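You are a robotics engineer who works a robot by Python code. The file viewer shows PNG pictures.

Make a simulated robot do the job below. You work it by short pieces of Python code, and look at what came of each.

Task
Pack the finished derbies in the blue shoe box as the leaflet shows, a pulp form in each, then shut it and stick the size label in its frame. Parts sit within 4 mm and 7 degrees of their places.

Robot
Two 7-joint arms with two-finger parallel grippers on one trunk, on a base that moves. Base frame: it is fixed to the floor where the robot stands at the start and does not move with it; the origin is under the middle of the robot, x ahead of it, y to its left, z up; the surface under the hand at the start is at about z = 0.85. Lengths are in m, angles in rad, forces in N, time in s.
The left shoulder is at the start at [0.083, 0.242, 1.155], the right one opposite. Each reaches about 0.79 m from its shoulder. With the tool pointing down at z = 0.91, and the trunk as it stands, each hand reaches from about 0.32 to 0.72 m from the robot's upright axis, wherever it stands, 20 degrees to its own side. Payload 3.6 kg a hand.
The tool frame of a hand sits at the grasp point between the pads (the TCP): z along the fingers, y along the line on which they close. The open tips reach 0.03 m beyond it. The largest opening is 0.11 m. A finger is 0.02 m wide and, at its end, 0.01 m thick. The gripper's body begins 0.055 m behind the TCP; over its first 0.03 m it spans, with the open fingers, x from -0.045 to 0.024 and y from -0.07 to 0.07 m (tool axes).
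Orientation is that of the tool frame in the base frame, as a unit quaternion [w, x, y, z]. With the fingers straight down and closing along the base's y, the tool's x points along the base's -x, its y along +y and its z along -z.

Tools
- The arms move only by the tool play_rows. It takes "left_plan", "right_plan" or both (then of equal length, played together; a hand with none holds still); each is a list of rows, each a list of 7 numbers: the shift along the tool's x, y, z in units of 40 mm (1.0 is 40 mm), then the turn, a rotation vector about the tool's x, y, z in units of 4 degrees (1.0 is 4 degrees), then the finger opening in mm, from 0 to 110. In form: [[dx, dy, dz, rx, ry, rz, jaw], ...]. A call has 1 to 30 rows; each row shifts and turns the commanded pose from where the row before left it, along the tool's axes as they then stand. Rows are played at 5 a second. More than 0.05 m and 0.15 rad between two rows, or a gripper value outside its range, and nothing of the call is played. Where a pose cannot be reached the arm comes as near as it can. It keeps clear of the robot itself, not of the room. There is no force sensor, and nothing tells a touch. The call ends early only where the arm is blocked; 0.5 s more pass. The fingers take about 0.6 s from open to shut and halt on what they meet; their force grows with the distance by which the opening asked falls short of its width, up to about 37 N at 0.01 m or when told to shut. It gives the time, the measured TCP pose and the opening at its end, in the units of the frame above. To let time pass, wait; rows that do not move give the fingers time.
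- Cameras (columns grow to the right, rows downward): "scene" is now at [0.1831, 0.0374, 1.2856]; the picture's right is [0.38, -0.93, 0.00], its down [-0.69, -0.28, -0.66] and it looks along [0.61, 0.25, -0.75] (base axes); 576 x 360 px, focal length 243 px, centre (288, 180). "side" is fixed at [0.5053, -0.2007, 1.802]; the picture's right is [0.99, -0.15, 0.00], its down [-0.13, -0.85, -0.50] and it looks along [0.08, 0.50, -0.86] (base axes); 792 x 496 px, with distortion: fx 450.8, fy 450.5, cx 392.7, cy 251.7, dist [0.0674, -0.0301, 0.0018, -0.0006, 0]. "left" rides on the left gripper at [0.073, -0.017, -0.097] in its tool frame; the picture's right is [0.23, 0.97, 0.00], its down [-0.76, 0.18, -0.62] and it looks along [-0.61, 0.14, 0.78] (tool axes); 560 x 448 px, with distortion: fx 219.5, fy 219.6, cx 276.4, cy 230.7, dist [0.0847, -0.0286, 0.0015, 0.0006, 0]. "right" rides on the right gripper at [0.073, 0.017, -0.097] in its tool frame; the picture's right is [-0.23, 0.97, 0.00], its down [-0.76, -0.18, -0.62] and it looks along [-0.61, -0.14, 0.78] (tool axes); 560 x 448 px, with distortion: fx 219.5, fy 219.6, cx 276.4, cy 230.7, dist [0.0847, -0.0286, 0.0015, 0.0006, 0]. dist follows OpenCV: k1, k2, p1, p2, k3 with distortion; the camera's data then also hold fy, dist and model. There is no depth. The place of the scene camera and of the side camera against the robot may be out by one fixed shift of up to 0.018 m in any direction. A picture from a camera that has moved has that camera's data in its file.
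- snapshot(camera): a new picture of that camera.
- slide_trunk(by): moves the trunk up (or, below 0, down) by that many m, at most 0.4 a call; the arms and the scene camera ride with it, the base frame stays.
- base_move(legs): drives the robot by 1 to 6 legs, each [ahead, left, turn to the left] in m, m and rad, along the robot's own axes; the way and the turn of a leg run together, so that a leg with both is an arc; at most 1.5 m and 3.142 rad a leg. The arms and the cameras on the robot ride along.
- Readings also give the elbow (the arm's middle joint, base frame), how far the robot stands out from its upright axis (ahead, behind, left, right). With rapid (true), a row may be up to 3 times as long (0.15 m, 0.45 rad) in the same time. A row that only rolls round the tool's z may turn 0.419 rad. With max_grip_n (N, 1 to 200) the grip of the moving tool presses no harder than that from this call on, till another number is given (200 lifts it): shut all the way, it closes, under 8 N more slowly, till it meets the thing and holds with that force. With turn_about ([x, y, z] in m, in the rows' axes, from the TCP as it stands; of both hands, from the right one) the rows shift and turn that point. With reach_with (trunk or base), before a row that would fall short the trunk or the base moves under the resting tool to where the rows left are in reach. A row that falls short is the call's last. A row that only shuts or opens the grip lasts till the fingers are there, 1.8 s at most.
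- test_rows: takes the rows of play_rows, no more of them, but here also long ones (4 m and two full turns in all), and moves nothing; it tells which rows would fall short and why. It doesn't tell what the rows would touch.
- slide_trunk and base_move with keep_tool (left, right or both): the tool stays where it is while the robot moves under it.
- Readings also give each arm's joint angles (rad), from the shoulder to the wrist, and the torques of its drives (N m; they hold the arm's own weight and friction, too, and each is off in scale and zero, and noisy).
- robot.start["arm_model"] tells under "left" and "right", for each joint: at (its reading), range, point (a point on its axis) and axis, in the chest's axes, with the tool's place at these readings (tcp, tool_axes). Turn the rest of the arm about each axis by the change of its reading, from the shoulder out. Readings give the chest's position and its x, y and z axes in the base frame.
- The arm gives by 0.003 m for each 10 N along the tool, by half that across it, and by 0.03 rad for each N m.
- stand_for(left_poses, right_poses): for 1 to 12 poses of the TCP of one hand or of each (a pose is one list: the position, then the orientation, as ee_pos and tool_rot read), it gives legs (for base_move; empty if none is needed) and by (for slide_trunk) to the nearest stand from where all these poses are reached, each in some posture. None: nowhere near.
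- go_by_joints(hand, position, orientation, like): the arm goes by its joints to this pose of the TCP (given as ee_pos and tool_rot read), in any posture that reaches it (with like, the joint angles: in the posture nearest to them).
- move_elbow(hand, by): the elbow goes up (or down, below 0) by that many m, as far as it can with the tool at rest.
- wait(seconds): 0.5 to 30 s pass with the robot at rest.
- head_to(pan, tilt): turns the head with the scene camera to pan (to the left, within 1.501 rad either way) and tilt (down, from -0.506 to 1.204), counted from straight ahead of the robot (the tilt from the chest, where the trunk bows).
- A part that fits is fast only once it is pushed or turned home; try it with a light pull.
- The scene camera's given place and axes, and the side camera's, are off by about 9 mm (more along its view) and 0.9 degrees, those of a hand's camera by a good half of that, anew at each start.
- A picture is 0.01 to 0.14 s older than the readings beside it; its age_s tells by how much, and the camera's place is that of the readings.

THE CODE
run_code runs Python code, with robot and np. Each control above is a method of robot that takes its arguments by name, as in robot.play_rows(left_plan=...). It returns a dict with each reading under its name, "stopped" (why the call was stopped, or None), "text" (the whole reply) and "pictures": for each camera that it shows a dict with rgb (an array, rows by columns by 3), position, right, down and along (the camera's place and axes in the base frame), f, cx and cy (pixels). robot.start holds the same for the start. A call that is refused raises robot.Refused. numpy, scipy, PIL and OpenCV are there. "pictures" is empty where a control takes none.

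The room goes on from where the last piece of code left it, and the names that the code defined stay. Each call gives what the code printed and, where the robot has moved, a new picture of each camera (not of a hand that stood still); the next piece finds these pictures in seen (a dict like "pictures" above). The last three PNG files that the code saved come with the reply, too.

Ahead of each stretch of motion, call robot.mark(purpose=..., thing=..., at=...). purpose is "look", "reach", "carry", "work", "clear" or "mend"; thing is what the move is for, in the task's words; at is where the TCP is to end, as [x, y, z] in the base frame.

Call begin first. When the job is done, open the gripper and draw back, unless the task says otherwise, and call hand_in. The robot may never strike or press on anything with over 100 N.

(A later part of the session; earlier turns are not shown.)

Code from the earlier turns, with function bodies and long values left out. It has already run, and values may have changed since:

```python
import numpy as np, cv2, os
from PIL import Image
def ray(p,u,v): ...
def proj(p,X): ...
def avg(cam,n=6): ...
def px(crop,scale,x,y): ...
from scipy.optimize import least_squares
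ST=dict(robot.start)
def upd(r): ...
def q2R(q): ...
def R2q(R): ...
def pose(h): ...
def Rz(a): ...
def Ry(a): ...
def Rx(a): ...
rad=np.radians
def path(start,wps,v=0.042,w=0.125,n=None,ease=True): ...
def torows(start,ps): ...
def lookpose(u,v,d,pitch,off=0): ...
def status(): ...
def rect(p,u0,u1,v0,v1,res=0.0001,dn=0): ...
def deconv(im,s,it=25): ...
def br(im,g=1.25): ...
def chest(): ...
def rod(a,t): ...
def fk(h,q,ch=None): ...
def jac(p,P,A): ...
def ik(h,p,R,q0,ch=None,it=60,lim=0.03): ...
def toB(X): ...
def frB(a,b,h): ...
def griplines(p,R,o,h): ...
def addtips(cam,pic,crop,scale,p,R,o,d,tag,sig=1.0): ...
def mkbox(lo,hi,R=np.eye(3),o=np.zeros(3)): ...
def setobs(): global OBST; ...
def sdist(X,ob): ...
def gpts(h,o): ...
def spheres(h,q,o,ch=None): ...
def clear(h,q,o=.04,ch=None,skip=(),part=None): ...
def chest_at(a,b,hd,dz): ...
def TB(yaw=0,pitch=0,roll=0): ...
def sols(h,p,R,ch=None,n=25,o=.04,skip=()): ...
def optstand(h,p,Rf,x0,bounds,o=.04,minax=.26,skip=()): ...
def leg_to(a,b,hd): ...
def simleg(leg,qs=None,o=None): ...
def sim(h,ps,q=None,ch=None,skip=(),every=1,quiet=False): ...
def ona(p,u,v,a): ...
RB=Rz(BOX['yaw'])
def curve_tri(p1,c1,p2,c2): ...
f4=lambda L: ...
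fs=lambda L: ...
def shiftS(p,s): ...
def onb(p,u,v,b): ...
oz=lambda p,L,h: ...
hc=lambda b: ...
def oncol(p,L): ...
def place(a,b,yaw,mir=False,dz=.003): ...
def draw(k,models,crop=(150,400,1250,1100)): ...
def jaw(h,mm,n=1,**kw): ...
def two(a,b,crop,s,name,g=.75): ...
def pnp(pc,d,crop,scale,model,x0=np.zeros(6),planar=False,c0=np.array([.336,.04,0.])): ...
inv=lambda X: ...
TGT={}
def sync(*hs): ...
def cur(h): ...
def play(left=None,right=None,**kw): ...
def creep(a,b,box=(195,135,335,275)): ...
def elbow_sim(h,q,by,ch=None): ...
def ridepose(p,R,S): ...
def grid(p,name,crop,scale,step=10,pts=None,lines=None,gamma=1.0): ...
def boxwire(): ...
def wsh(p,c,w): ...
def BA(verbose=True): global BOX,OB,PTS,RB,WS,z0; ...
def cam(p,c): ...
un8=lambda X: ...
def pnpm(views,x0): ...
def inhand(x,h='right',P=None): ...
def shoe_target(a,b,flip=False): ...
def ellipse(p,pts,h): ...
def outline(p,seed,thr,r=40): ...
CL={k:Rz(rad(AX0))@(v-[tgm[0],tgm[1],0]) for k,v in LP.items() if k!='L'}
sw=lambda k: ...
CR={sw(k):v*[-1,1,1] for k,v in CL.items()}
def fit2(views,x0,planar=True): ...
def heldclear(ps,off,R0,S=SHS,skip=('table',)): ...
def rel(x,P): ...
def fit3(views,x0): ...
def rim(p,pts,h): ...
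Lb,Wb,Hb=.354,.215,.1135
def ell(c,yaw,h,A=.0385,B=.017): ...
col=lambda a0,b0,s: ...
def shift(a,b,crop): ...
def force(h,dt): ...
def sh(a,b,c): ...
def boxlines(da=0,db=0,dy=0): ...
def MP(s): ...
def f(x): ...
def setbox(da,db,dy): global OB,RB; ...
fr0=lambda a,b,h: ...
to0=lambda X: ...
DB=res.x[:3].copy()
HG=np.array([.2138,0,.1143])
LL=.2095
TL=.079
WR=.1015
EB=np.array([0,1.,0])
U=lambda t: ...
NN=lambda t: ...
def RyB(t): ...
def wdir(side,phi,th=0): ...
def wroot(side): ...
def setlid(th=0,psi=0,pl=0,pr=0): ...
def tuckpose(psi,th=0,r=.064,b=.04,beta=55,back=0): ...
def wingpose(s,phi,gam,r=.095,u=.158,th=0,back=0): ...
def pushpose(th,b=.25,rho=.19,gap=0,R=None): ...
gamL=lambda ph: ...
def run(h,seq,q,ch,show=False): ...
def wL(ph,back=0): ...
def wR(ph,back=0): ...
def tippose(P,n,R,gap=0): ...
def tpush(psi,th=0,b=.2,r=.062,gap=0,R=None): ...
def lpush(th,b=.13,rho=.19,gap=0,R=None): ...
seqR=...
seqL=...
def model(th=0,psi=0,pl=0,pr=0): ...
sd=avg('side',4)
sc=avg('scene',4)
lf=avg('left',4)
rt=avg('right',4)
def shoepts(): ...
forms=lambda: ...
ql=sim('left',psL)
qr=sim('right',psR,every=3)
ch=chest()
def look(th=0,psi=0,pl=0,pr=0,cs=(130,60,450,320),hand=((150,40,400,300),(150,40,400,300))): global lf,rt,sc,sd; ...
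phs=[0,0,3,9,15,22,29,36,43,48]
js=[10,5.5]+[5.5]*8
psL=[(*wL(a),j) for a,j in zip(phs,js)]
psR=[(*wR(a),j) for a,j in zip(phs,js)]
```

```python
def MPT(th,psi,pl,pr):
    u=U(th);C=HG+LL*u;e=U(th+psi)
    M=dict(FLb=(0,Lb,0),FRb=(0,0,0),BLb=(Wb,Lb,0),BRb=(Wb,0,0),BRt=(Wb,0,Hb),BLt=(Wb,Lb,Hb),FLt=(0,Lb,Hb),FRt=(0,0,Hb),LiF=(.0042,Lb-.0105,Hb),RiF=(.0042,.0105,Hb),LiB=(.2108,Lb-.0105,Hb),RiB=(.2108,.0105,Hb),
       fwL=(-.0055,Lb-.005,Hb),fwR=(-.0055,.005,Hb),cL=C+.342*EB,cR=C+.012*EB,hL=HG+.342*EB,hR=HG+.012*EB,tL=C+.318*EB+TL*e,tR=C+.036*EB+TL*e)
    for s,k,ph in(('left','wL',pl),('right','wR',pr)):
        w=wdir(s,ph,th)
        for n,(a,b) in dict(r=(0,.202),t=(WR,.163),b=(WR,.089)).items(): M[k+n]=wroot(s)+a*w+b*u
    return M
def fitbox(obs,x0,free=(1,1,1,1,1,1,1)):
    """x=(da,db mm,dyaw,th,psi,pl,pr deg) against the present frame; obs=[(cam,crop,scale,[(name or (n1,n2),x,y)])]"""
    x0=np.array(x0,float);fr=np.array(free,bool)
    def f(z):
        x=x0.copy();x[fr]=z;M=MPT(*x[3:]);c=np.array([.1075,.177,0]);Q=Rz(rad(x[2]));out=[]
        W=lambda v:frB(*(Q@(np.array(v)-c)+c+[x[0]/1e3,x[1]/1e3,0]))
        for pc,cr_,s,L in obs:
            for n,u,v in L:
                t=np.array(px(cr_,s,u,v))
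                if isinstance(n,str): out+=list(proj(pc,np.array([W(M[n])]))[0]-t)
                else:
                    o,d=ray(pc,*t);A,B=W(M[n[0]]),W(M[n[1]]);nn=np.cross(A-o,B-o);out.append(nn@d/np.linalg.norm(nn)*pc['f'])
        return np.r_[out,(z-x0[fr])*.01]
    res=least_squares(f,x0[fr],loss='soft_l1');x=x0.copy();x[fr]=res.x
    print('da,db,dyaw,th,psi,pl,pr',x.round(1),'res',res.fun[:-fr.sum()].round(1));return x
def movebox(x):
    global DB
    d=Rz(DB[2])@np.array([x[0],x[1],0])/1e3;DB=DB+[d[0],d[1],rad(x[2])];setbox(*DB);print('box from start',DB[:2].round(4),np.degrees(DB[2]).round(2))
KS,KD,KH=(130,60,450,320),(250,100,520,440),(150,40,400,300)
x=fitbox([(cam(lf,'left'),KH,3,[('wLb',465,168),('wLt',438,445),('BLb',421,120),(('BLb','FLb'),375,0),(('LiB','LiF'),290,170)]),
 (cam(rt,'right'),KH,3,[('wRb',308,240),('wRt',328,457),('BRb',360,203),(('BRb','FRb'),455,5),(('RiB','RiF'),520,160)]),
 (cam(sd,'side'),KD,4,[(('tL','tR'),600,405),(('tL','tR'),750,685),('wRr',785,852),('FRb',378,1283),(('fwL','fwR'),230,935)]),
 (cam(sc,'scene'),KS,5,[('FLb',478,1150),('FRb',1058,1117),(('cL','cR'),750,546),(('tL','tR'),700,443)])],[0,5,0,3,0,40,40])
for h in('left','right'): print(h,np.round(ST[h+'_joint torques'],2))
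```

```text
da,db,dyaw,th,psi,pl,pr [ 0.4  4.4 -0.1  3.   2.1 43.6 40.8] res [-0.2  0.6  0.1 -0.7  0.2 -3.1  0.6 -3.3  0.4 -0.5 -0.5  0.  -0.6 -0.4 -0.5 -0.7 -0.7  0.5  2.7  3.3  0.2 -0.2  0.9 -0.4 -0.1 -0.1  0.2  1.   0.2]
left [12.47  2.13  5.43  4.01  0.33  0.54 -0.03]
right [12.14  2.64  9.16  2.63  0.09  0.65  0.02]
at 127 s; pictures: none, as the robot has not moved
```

```python
def wL2(ph,r=.0875,u=.1673,g=24.4,**k): return wingpose('left',ph,g,r=r,u=u,**k)
phs=np.array([52,59,66,73,80,87,94,101,106,108,108,108,108]);js=[6]*4+[6.5]*7+[24,44]
movebox(x)
def blend(h,ps,n=4):
    """fade in the offset between the present target and the first pose's predecessor"""
    return ps
offL=TGT['left'][0]-wL2(48)[0];offR=TGT['right'][0]-wR(48)[0];print(offL,offR)
fade=np.clip(1-np.arange(1,len(phs)+1)/4,0,1)
psL=[(wL2(a)[0]+offL*s,wL2(a)[1],j) for a,j,s in zip(phs,js,fade)];psR=[(wR(a)[0]+offR*s,wR(a)[1],j) for a,j,s in zip(phs,js,fade)]
r=play(left=psL,right=psR);look(0,0,94,94)
```

```text
box from start [ 0.0018 -0.0353] -4.2
[ 0.0003 -0.0044 -0.    ] [ 0.0011 -0.0042  0.    ]
left err mm [0.9 2.4 1.5] deg [-0.22 -0.06 -0.42] open 0.0444
right err mm [0.3 1.9 1. ] deg [-0.04  0.15 -0.17] open 0.0437
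at 129 s; pictures: scene, right, left, side, g1.png, g2.png, g3.png
```

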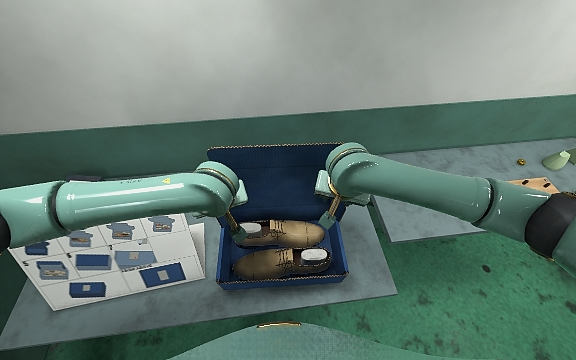

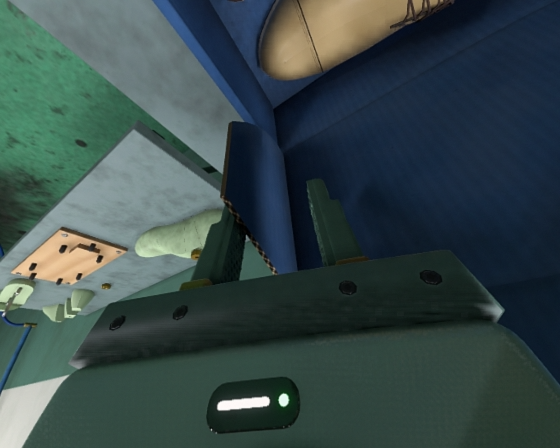

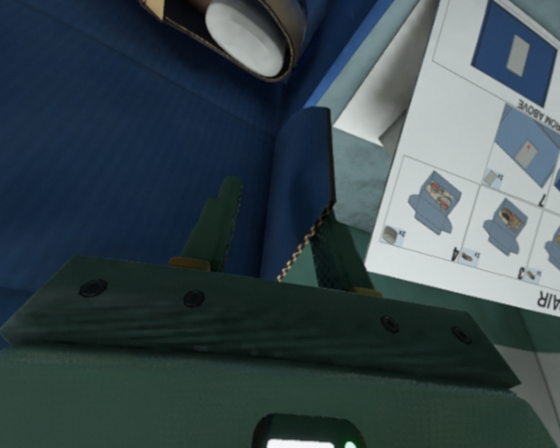

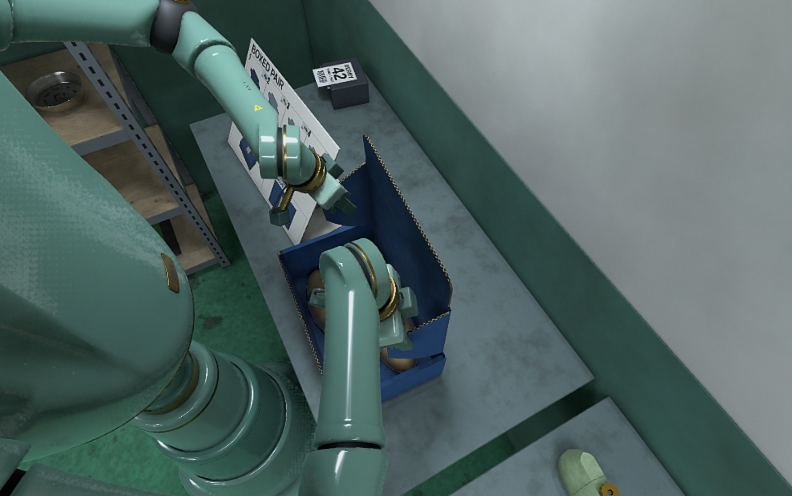

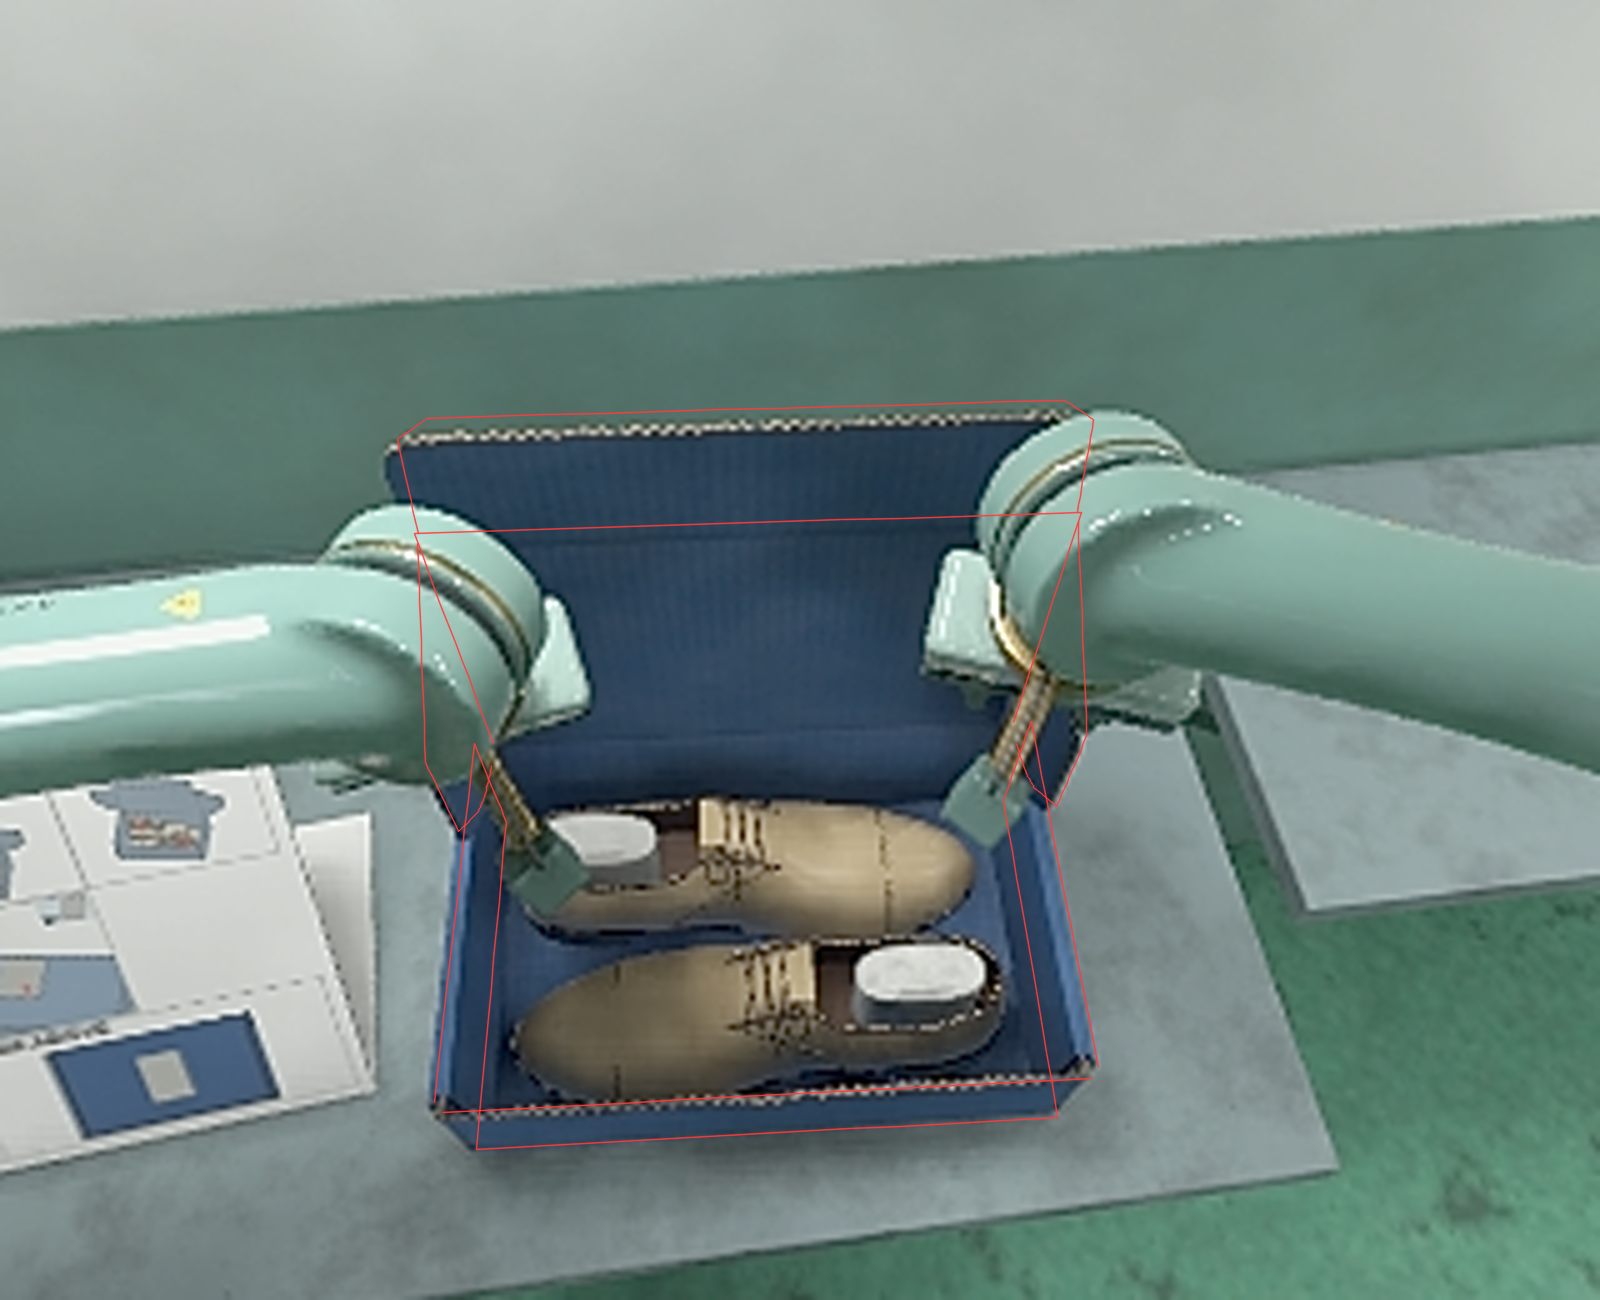

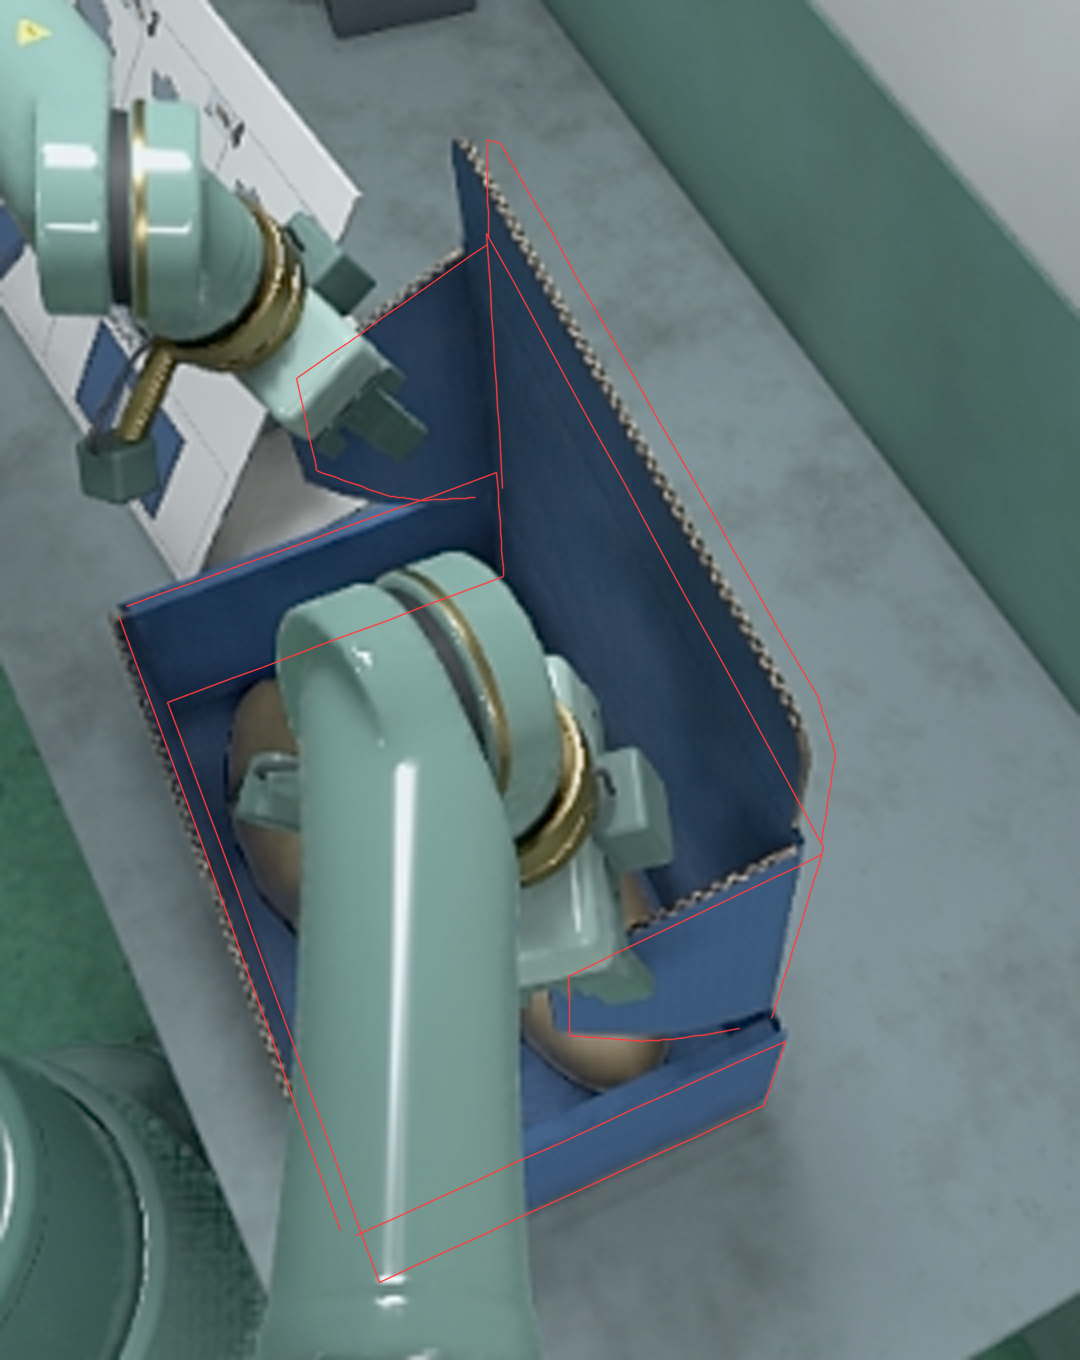

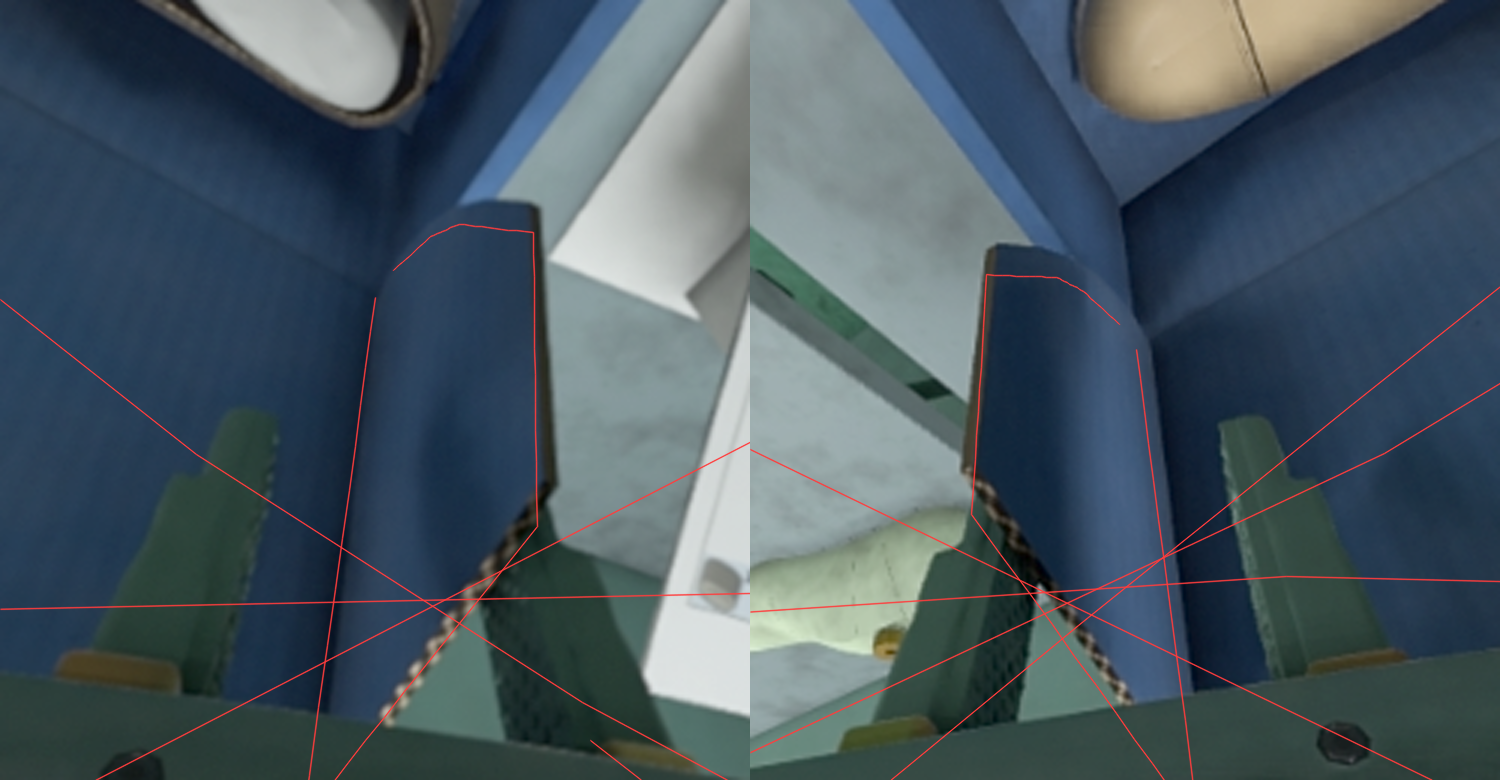

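```python
r=play(left=[(*TGT['left'],100)],right=[(*TGT['right'],100)])
KH=(150,40,450,300)
look(2,1,80,80,hand=((200,40,450,300),(110,40,360,300)))
```

```text
left err mm [0.4 2.4 1.5] deg [-0.25  0.05 -0.41] open 0.1003
right err mm [-0.2  1.9  0.7] deg [-0.04  0.15 -0.17] open 0.1006
at 131 s; pictures: scene, right, left, side, g1.png, g2.png, g3.png
```

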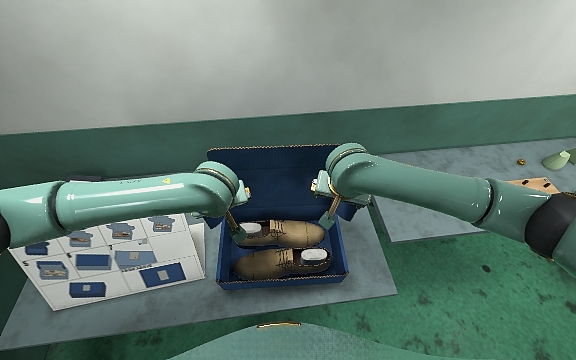

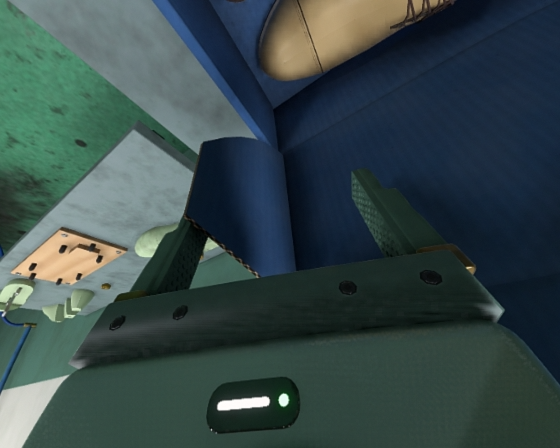

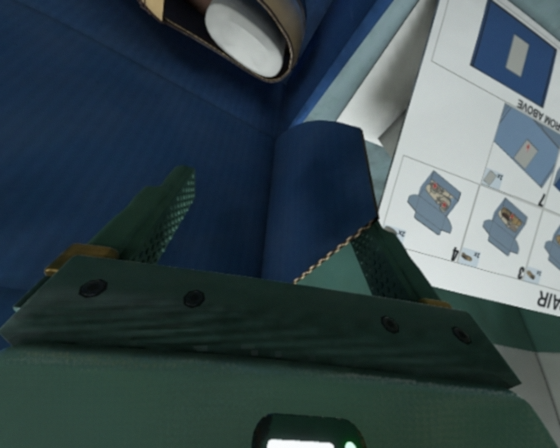

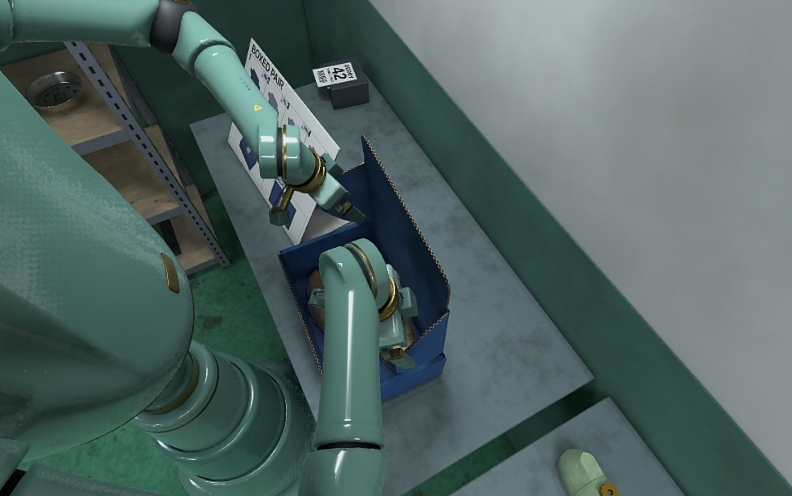

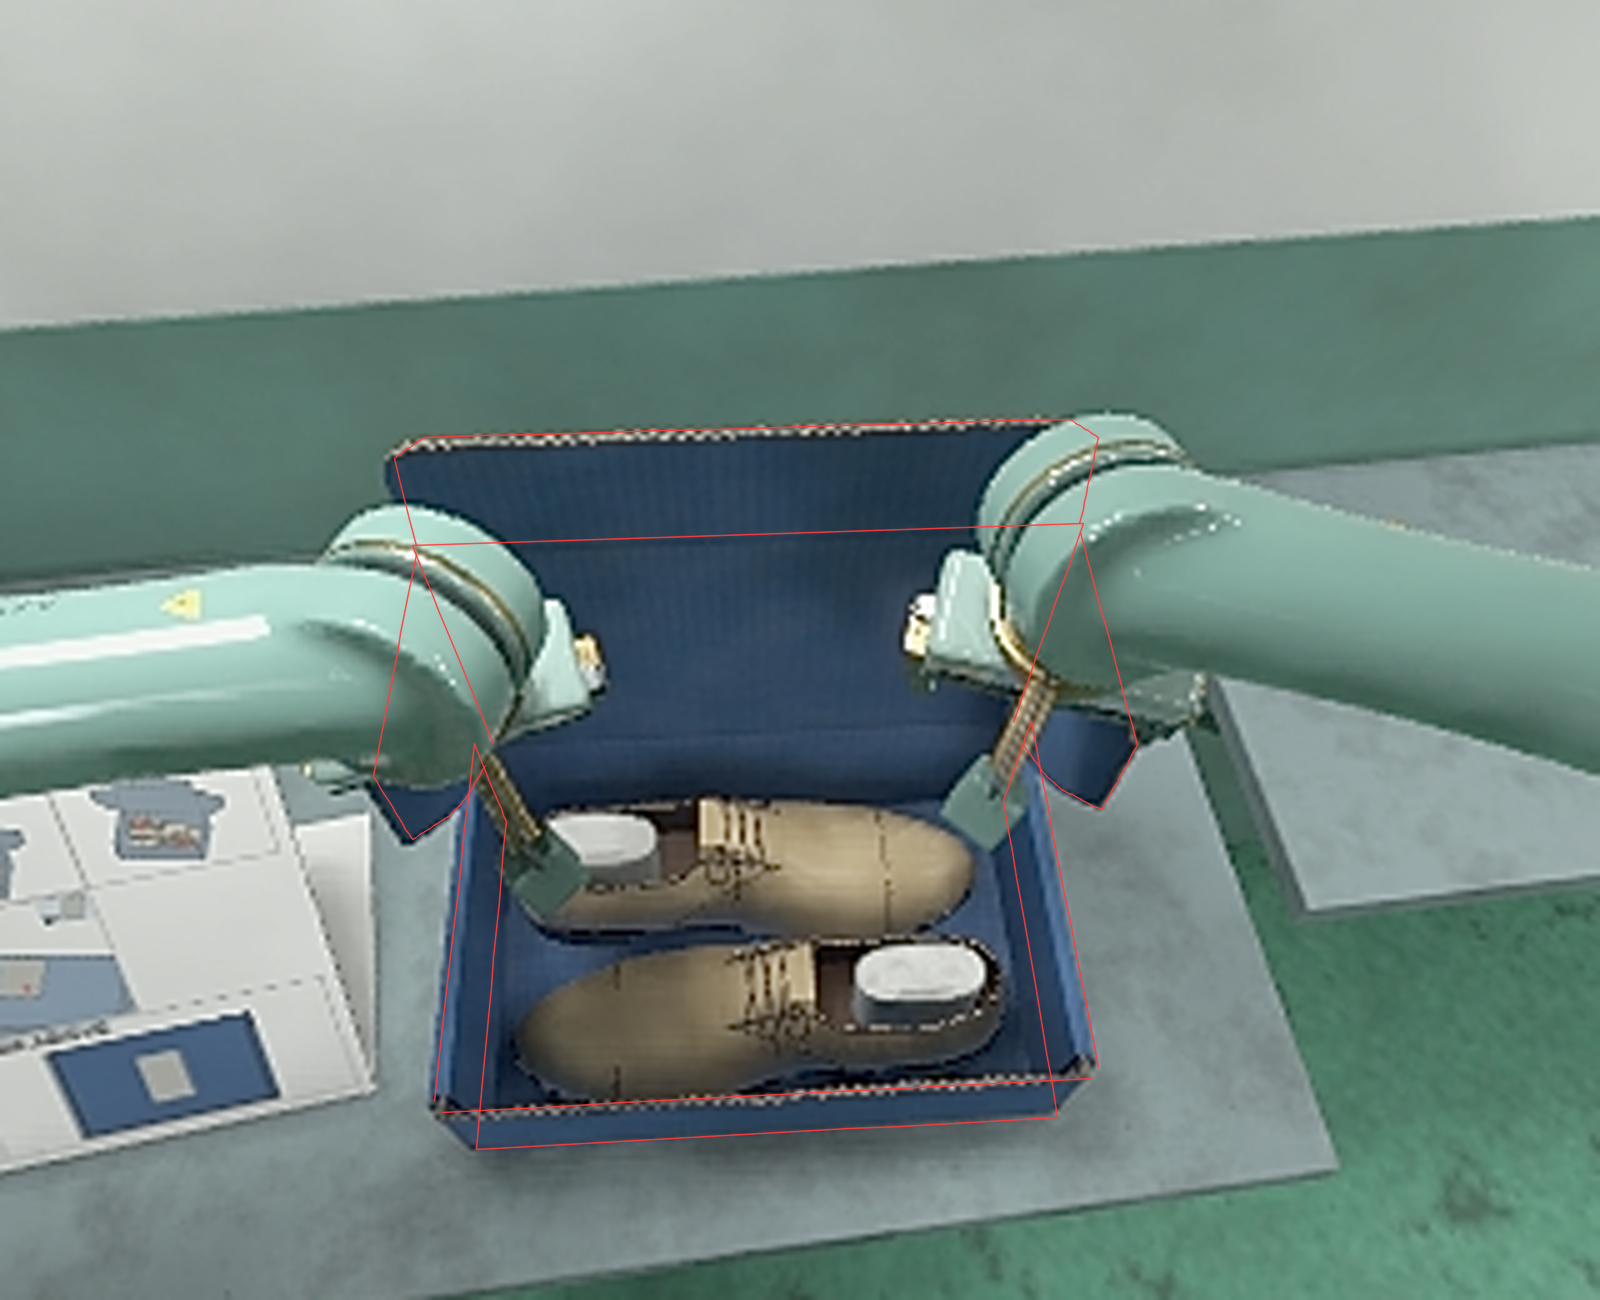

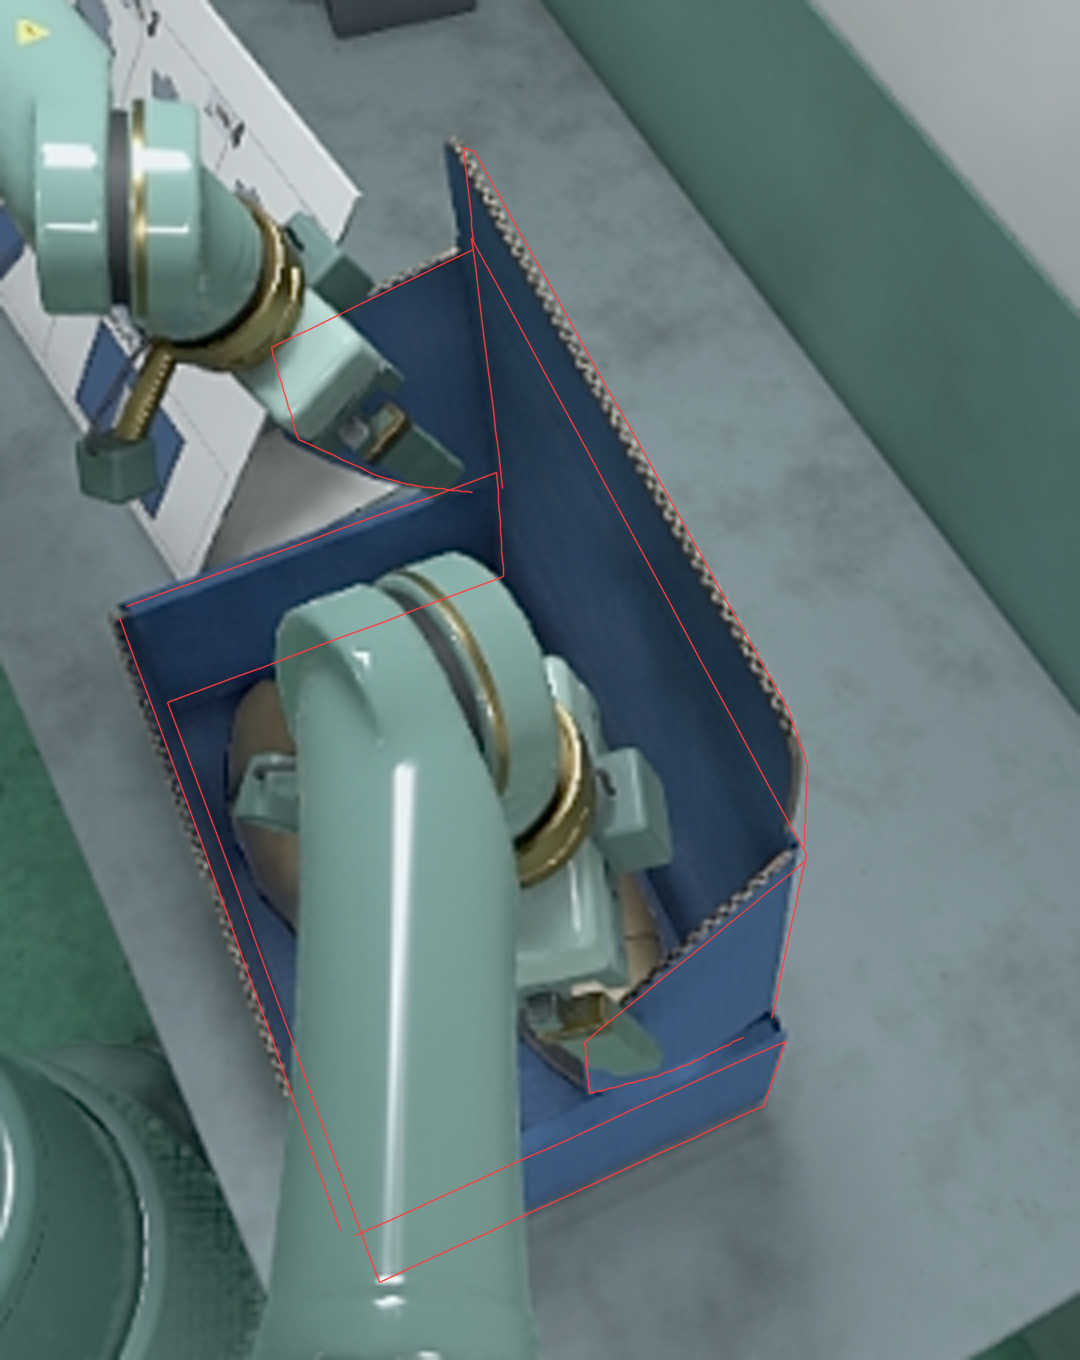

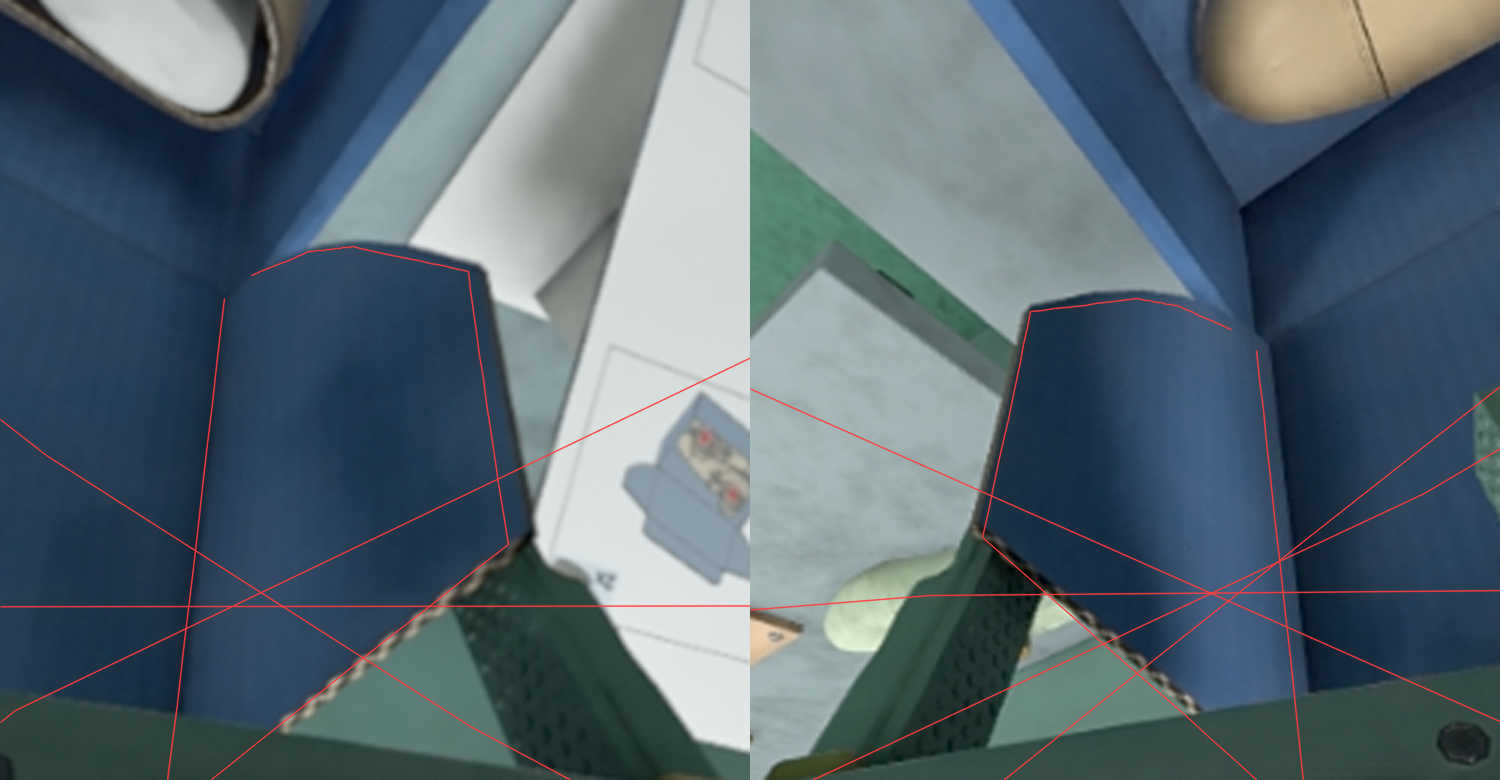

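```python
movebox([0,1.2,0])
def wpush(s,ph,jw,yaw=108,th=2,rc=.066,u=.144):
    """outer finger's inner tip corner on the wing's outer face"""
    R=wingpose(s,yaw,24.4 if s=='left' else 18)[1];Rb=RB.T@R
    out=-wdir(s,yaw+90);sy=np.sign(Rb[:,1]@out)
    P=wroot(s)+u*U(th)+rc*wdir(s,ph,th)-.0015*wdir(s,ph+90,th)
    return frB(*(P-Rb@np.array([-.01,sy*jw/2000,.03]))),R,jw
pl=lambda s,seq:[wpush(s,*a) for a in seq]
print([toB(wpush(s,a,40)[0]).round(3) for s in('left','right') for a in(95,110,125)],toB(TGT['left'][0]).round(3),toB(TGT['right'][0]).round(3))
seq=[(82,80),(92,60),(102,44),(112,40),(120,40),(125,40),(125,40),(125,40),(125,40),(115,56,106),(102,72,101),(88,88,95),(76,96,90),(68,96,88)]
setlid(2,1,60,60)
for s in('left','right'): sim(s,pl(s,seq),skip=('wingL','wingR','wingL2','wingR2'),quiet=True);print([toB(a[0]).round(3).tolist() for a in pl(s,seq)])
```

```text
box from start [ 0.0019 -0.0341] -4.2
[array([0.129, 0.312, 0.279]), array([0.132, 0.295, 0.279]), array([0.14 , 0.28 , 0.279]), array([0.131, 0.041, 0.281]), array([0.135, 0.058, 0.281]), array([0.142, 0.073, 0.282])] [0.131 0.314 0.282] [0.135 0.036 0.284]
worst (np.float64(0.03864444131143121), 'lid', 10)
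[[0.136, 0.308, 0.279], [0.132, 0.306, 0.279], [0.13, 0.302, 0.279], [0.133, 0.293, 0.279], [0.137, 0.285, 0.279], [0.14, 0.28, 0.279], [0.14, 0.28, 0.279], [0.14, 0.28, 0.279], [0.14, 0.28, 0.279], [0.135, 0.283, 0.279], [0.13, 0.29, 0.279], [0.125, 0.3, 0.279], [0.124, 0.311, 0.279], [0.125, 0.321, 0.279]]
worst (np.float64(0.03400893436216759), 'tuck', 54)
[[0.138, 0.045, 0.281], [0.134, 0.047, 0.281], [0.133, 0.051, 0.281], [0.135, 0.06, 0.281], [0.139, 0.069, 0.282], [0.142, 0.073, 0.282], [0.142, 0.073, 0.282], [0.142, 0.073, 0.282], [0.142, 0.073, 0.282], [0.138, 0.071, 0.282], [0.132, 0.063, 0.281], [0.128, 0.054, 0.281], [0.126, 0.043, 0.281], [0.128, 0.033, 0.282]]
at 131 s; pictures: none, as the robot has not moved
```

```python
robot.mark(purpose='work',thing='lid wings',at=wpush('left',125,40)[0].tolist())
r=play(left=pl('left',seq),right=pl('right',seq))
HK=((170,40,450,300),(110,40,390,300))
look(2,1,80,80,hand=HK)
```

```text
left err mm [-0.   0.7 -0. ] deg [-0.06 -0.24  0.11] open 0.0961
right err mm [-0.1  0.6  1.5] deg [-0.02  0.2   0.09] open 0.0964
at 134 s; pictures: scene, right, left, side, g1.png, g2.png, g3.png
```

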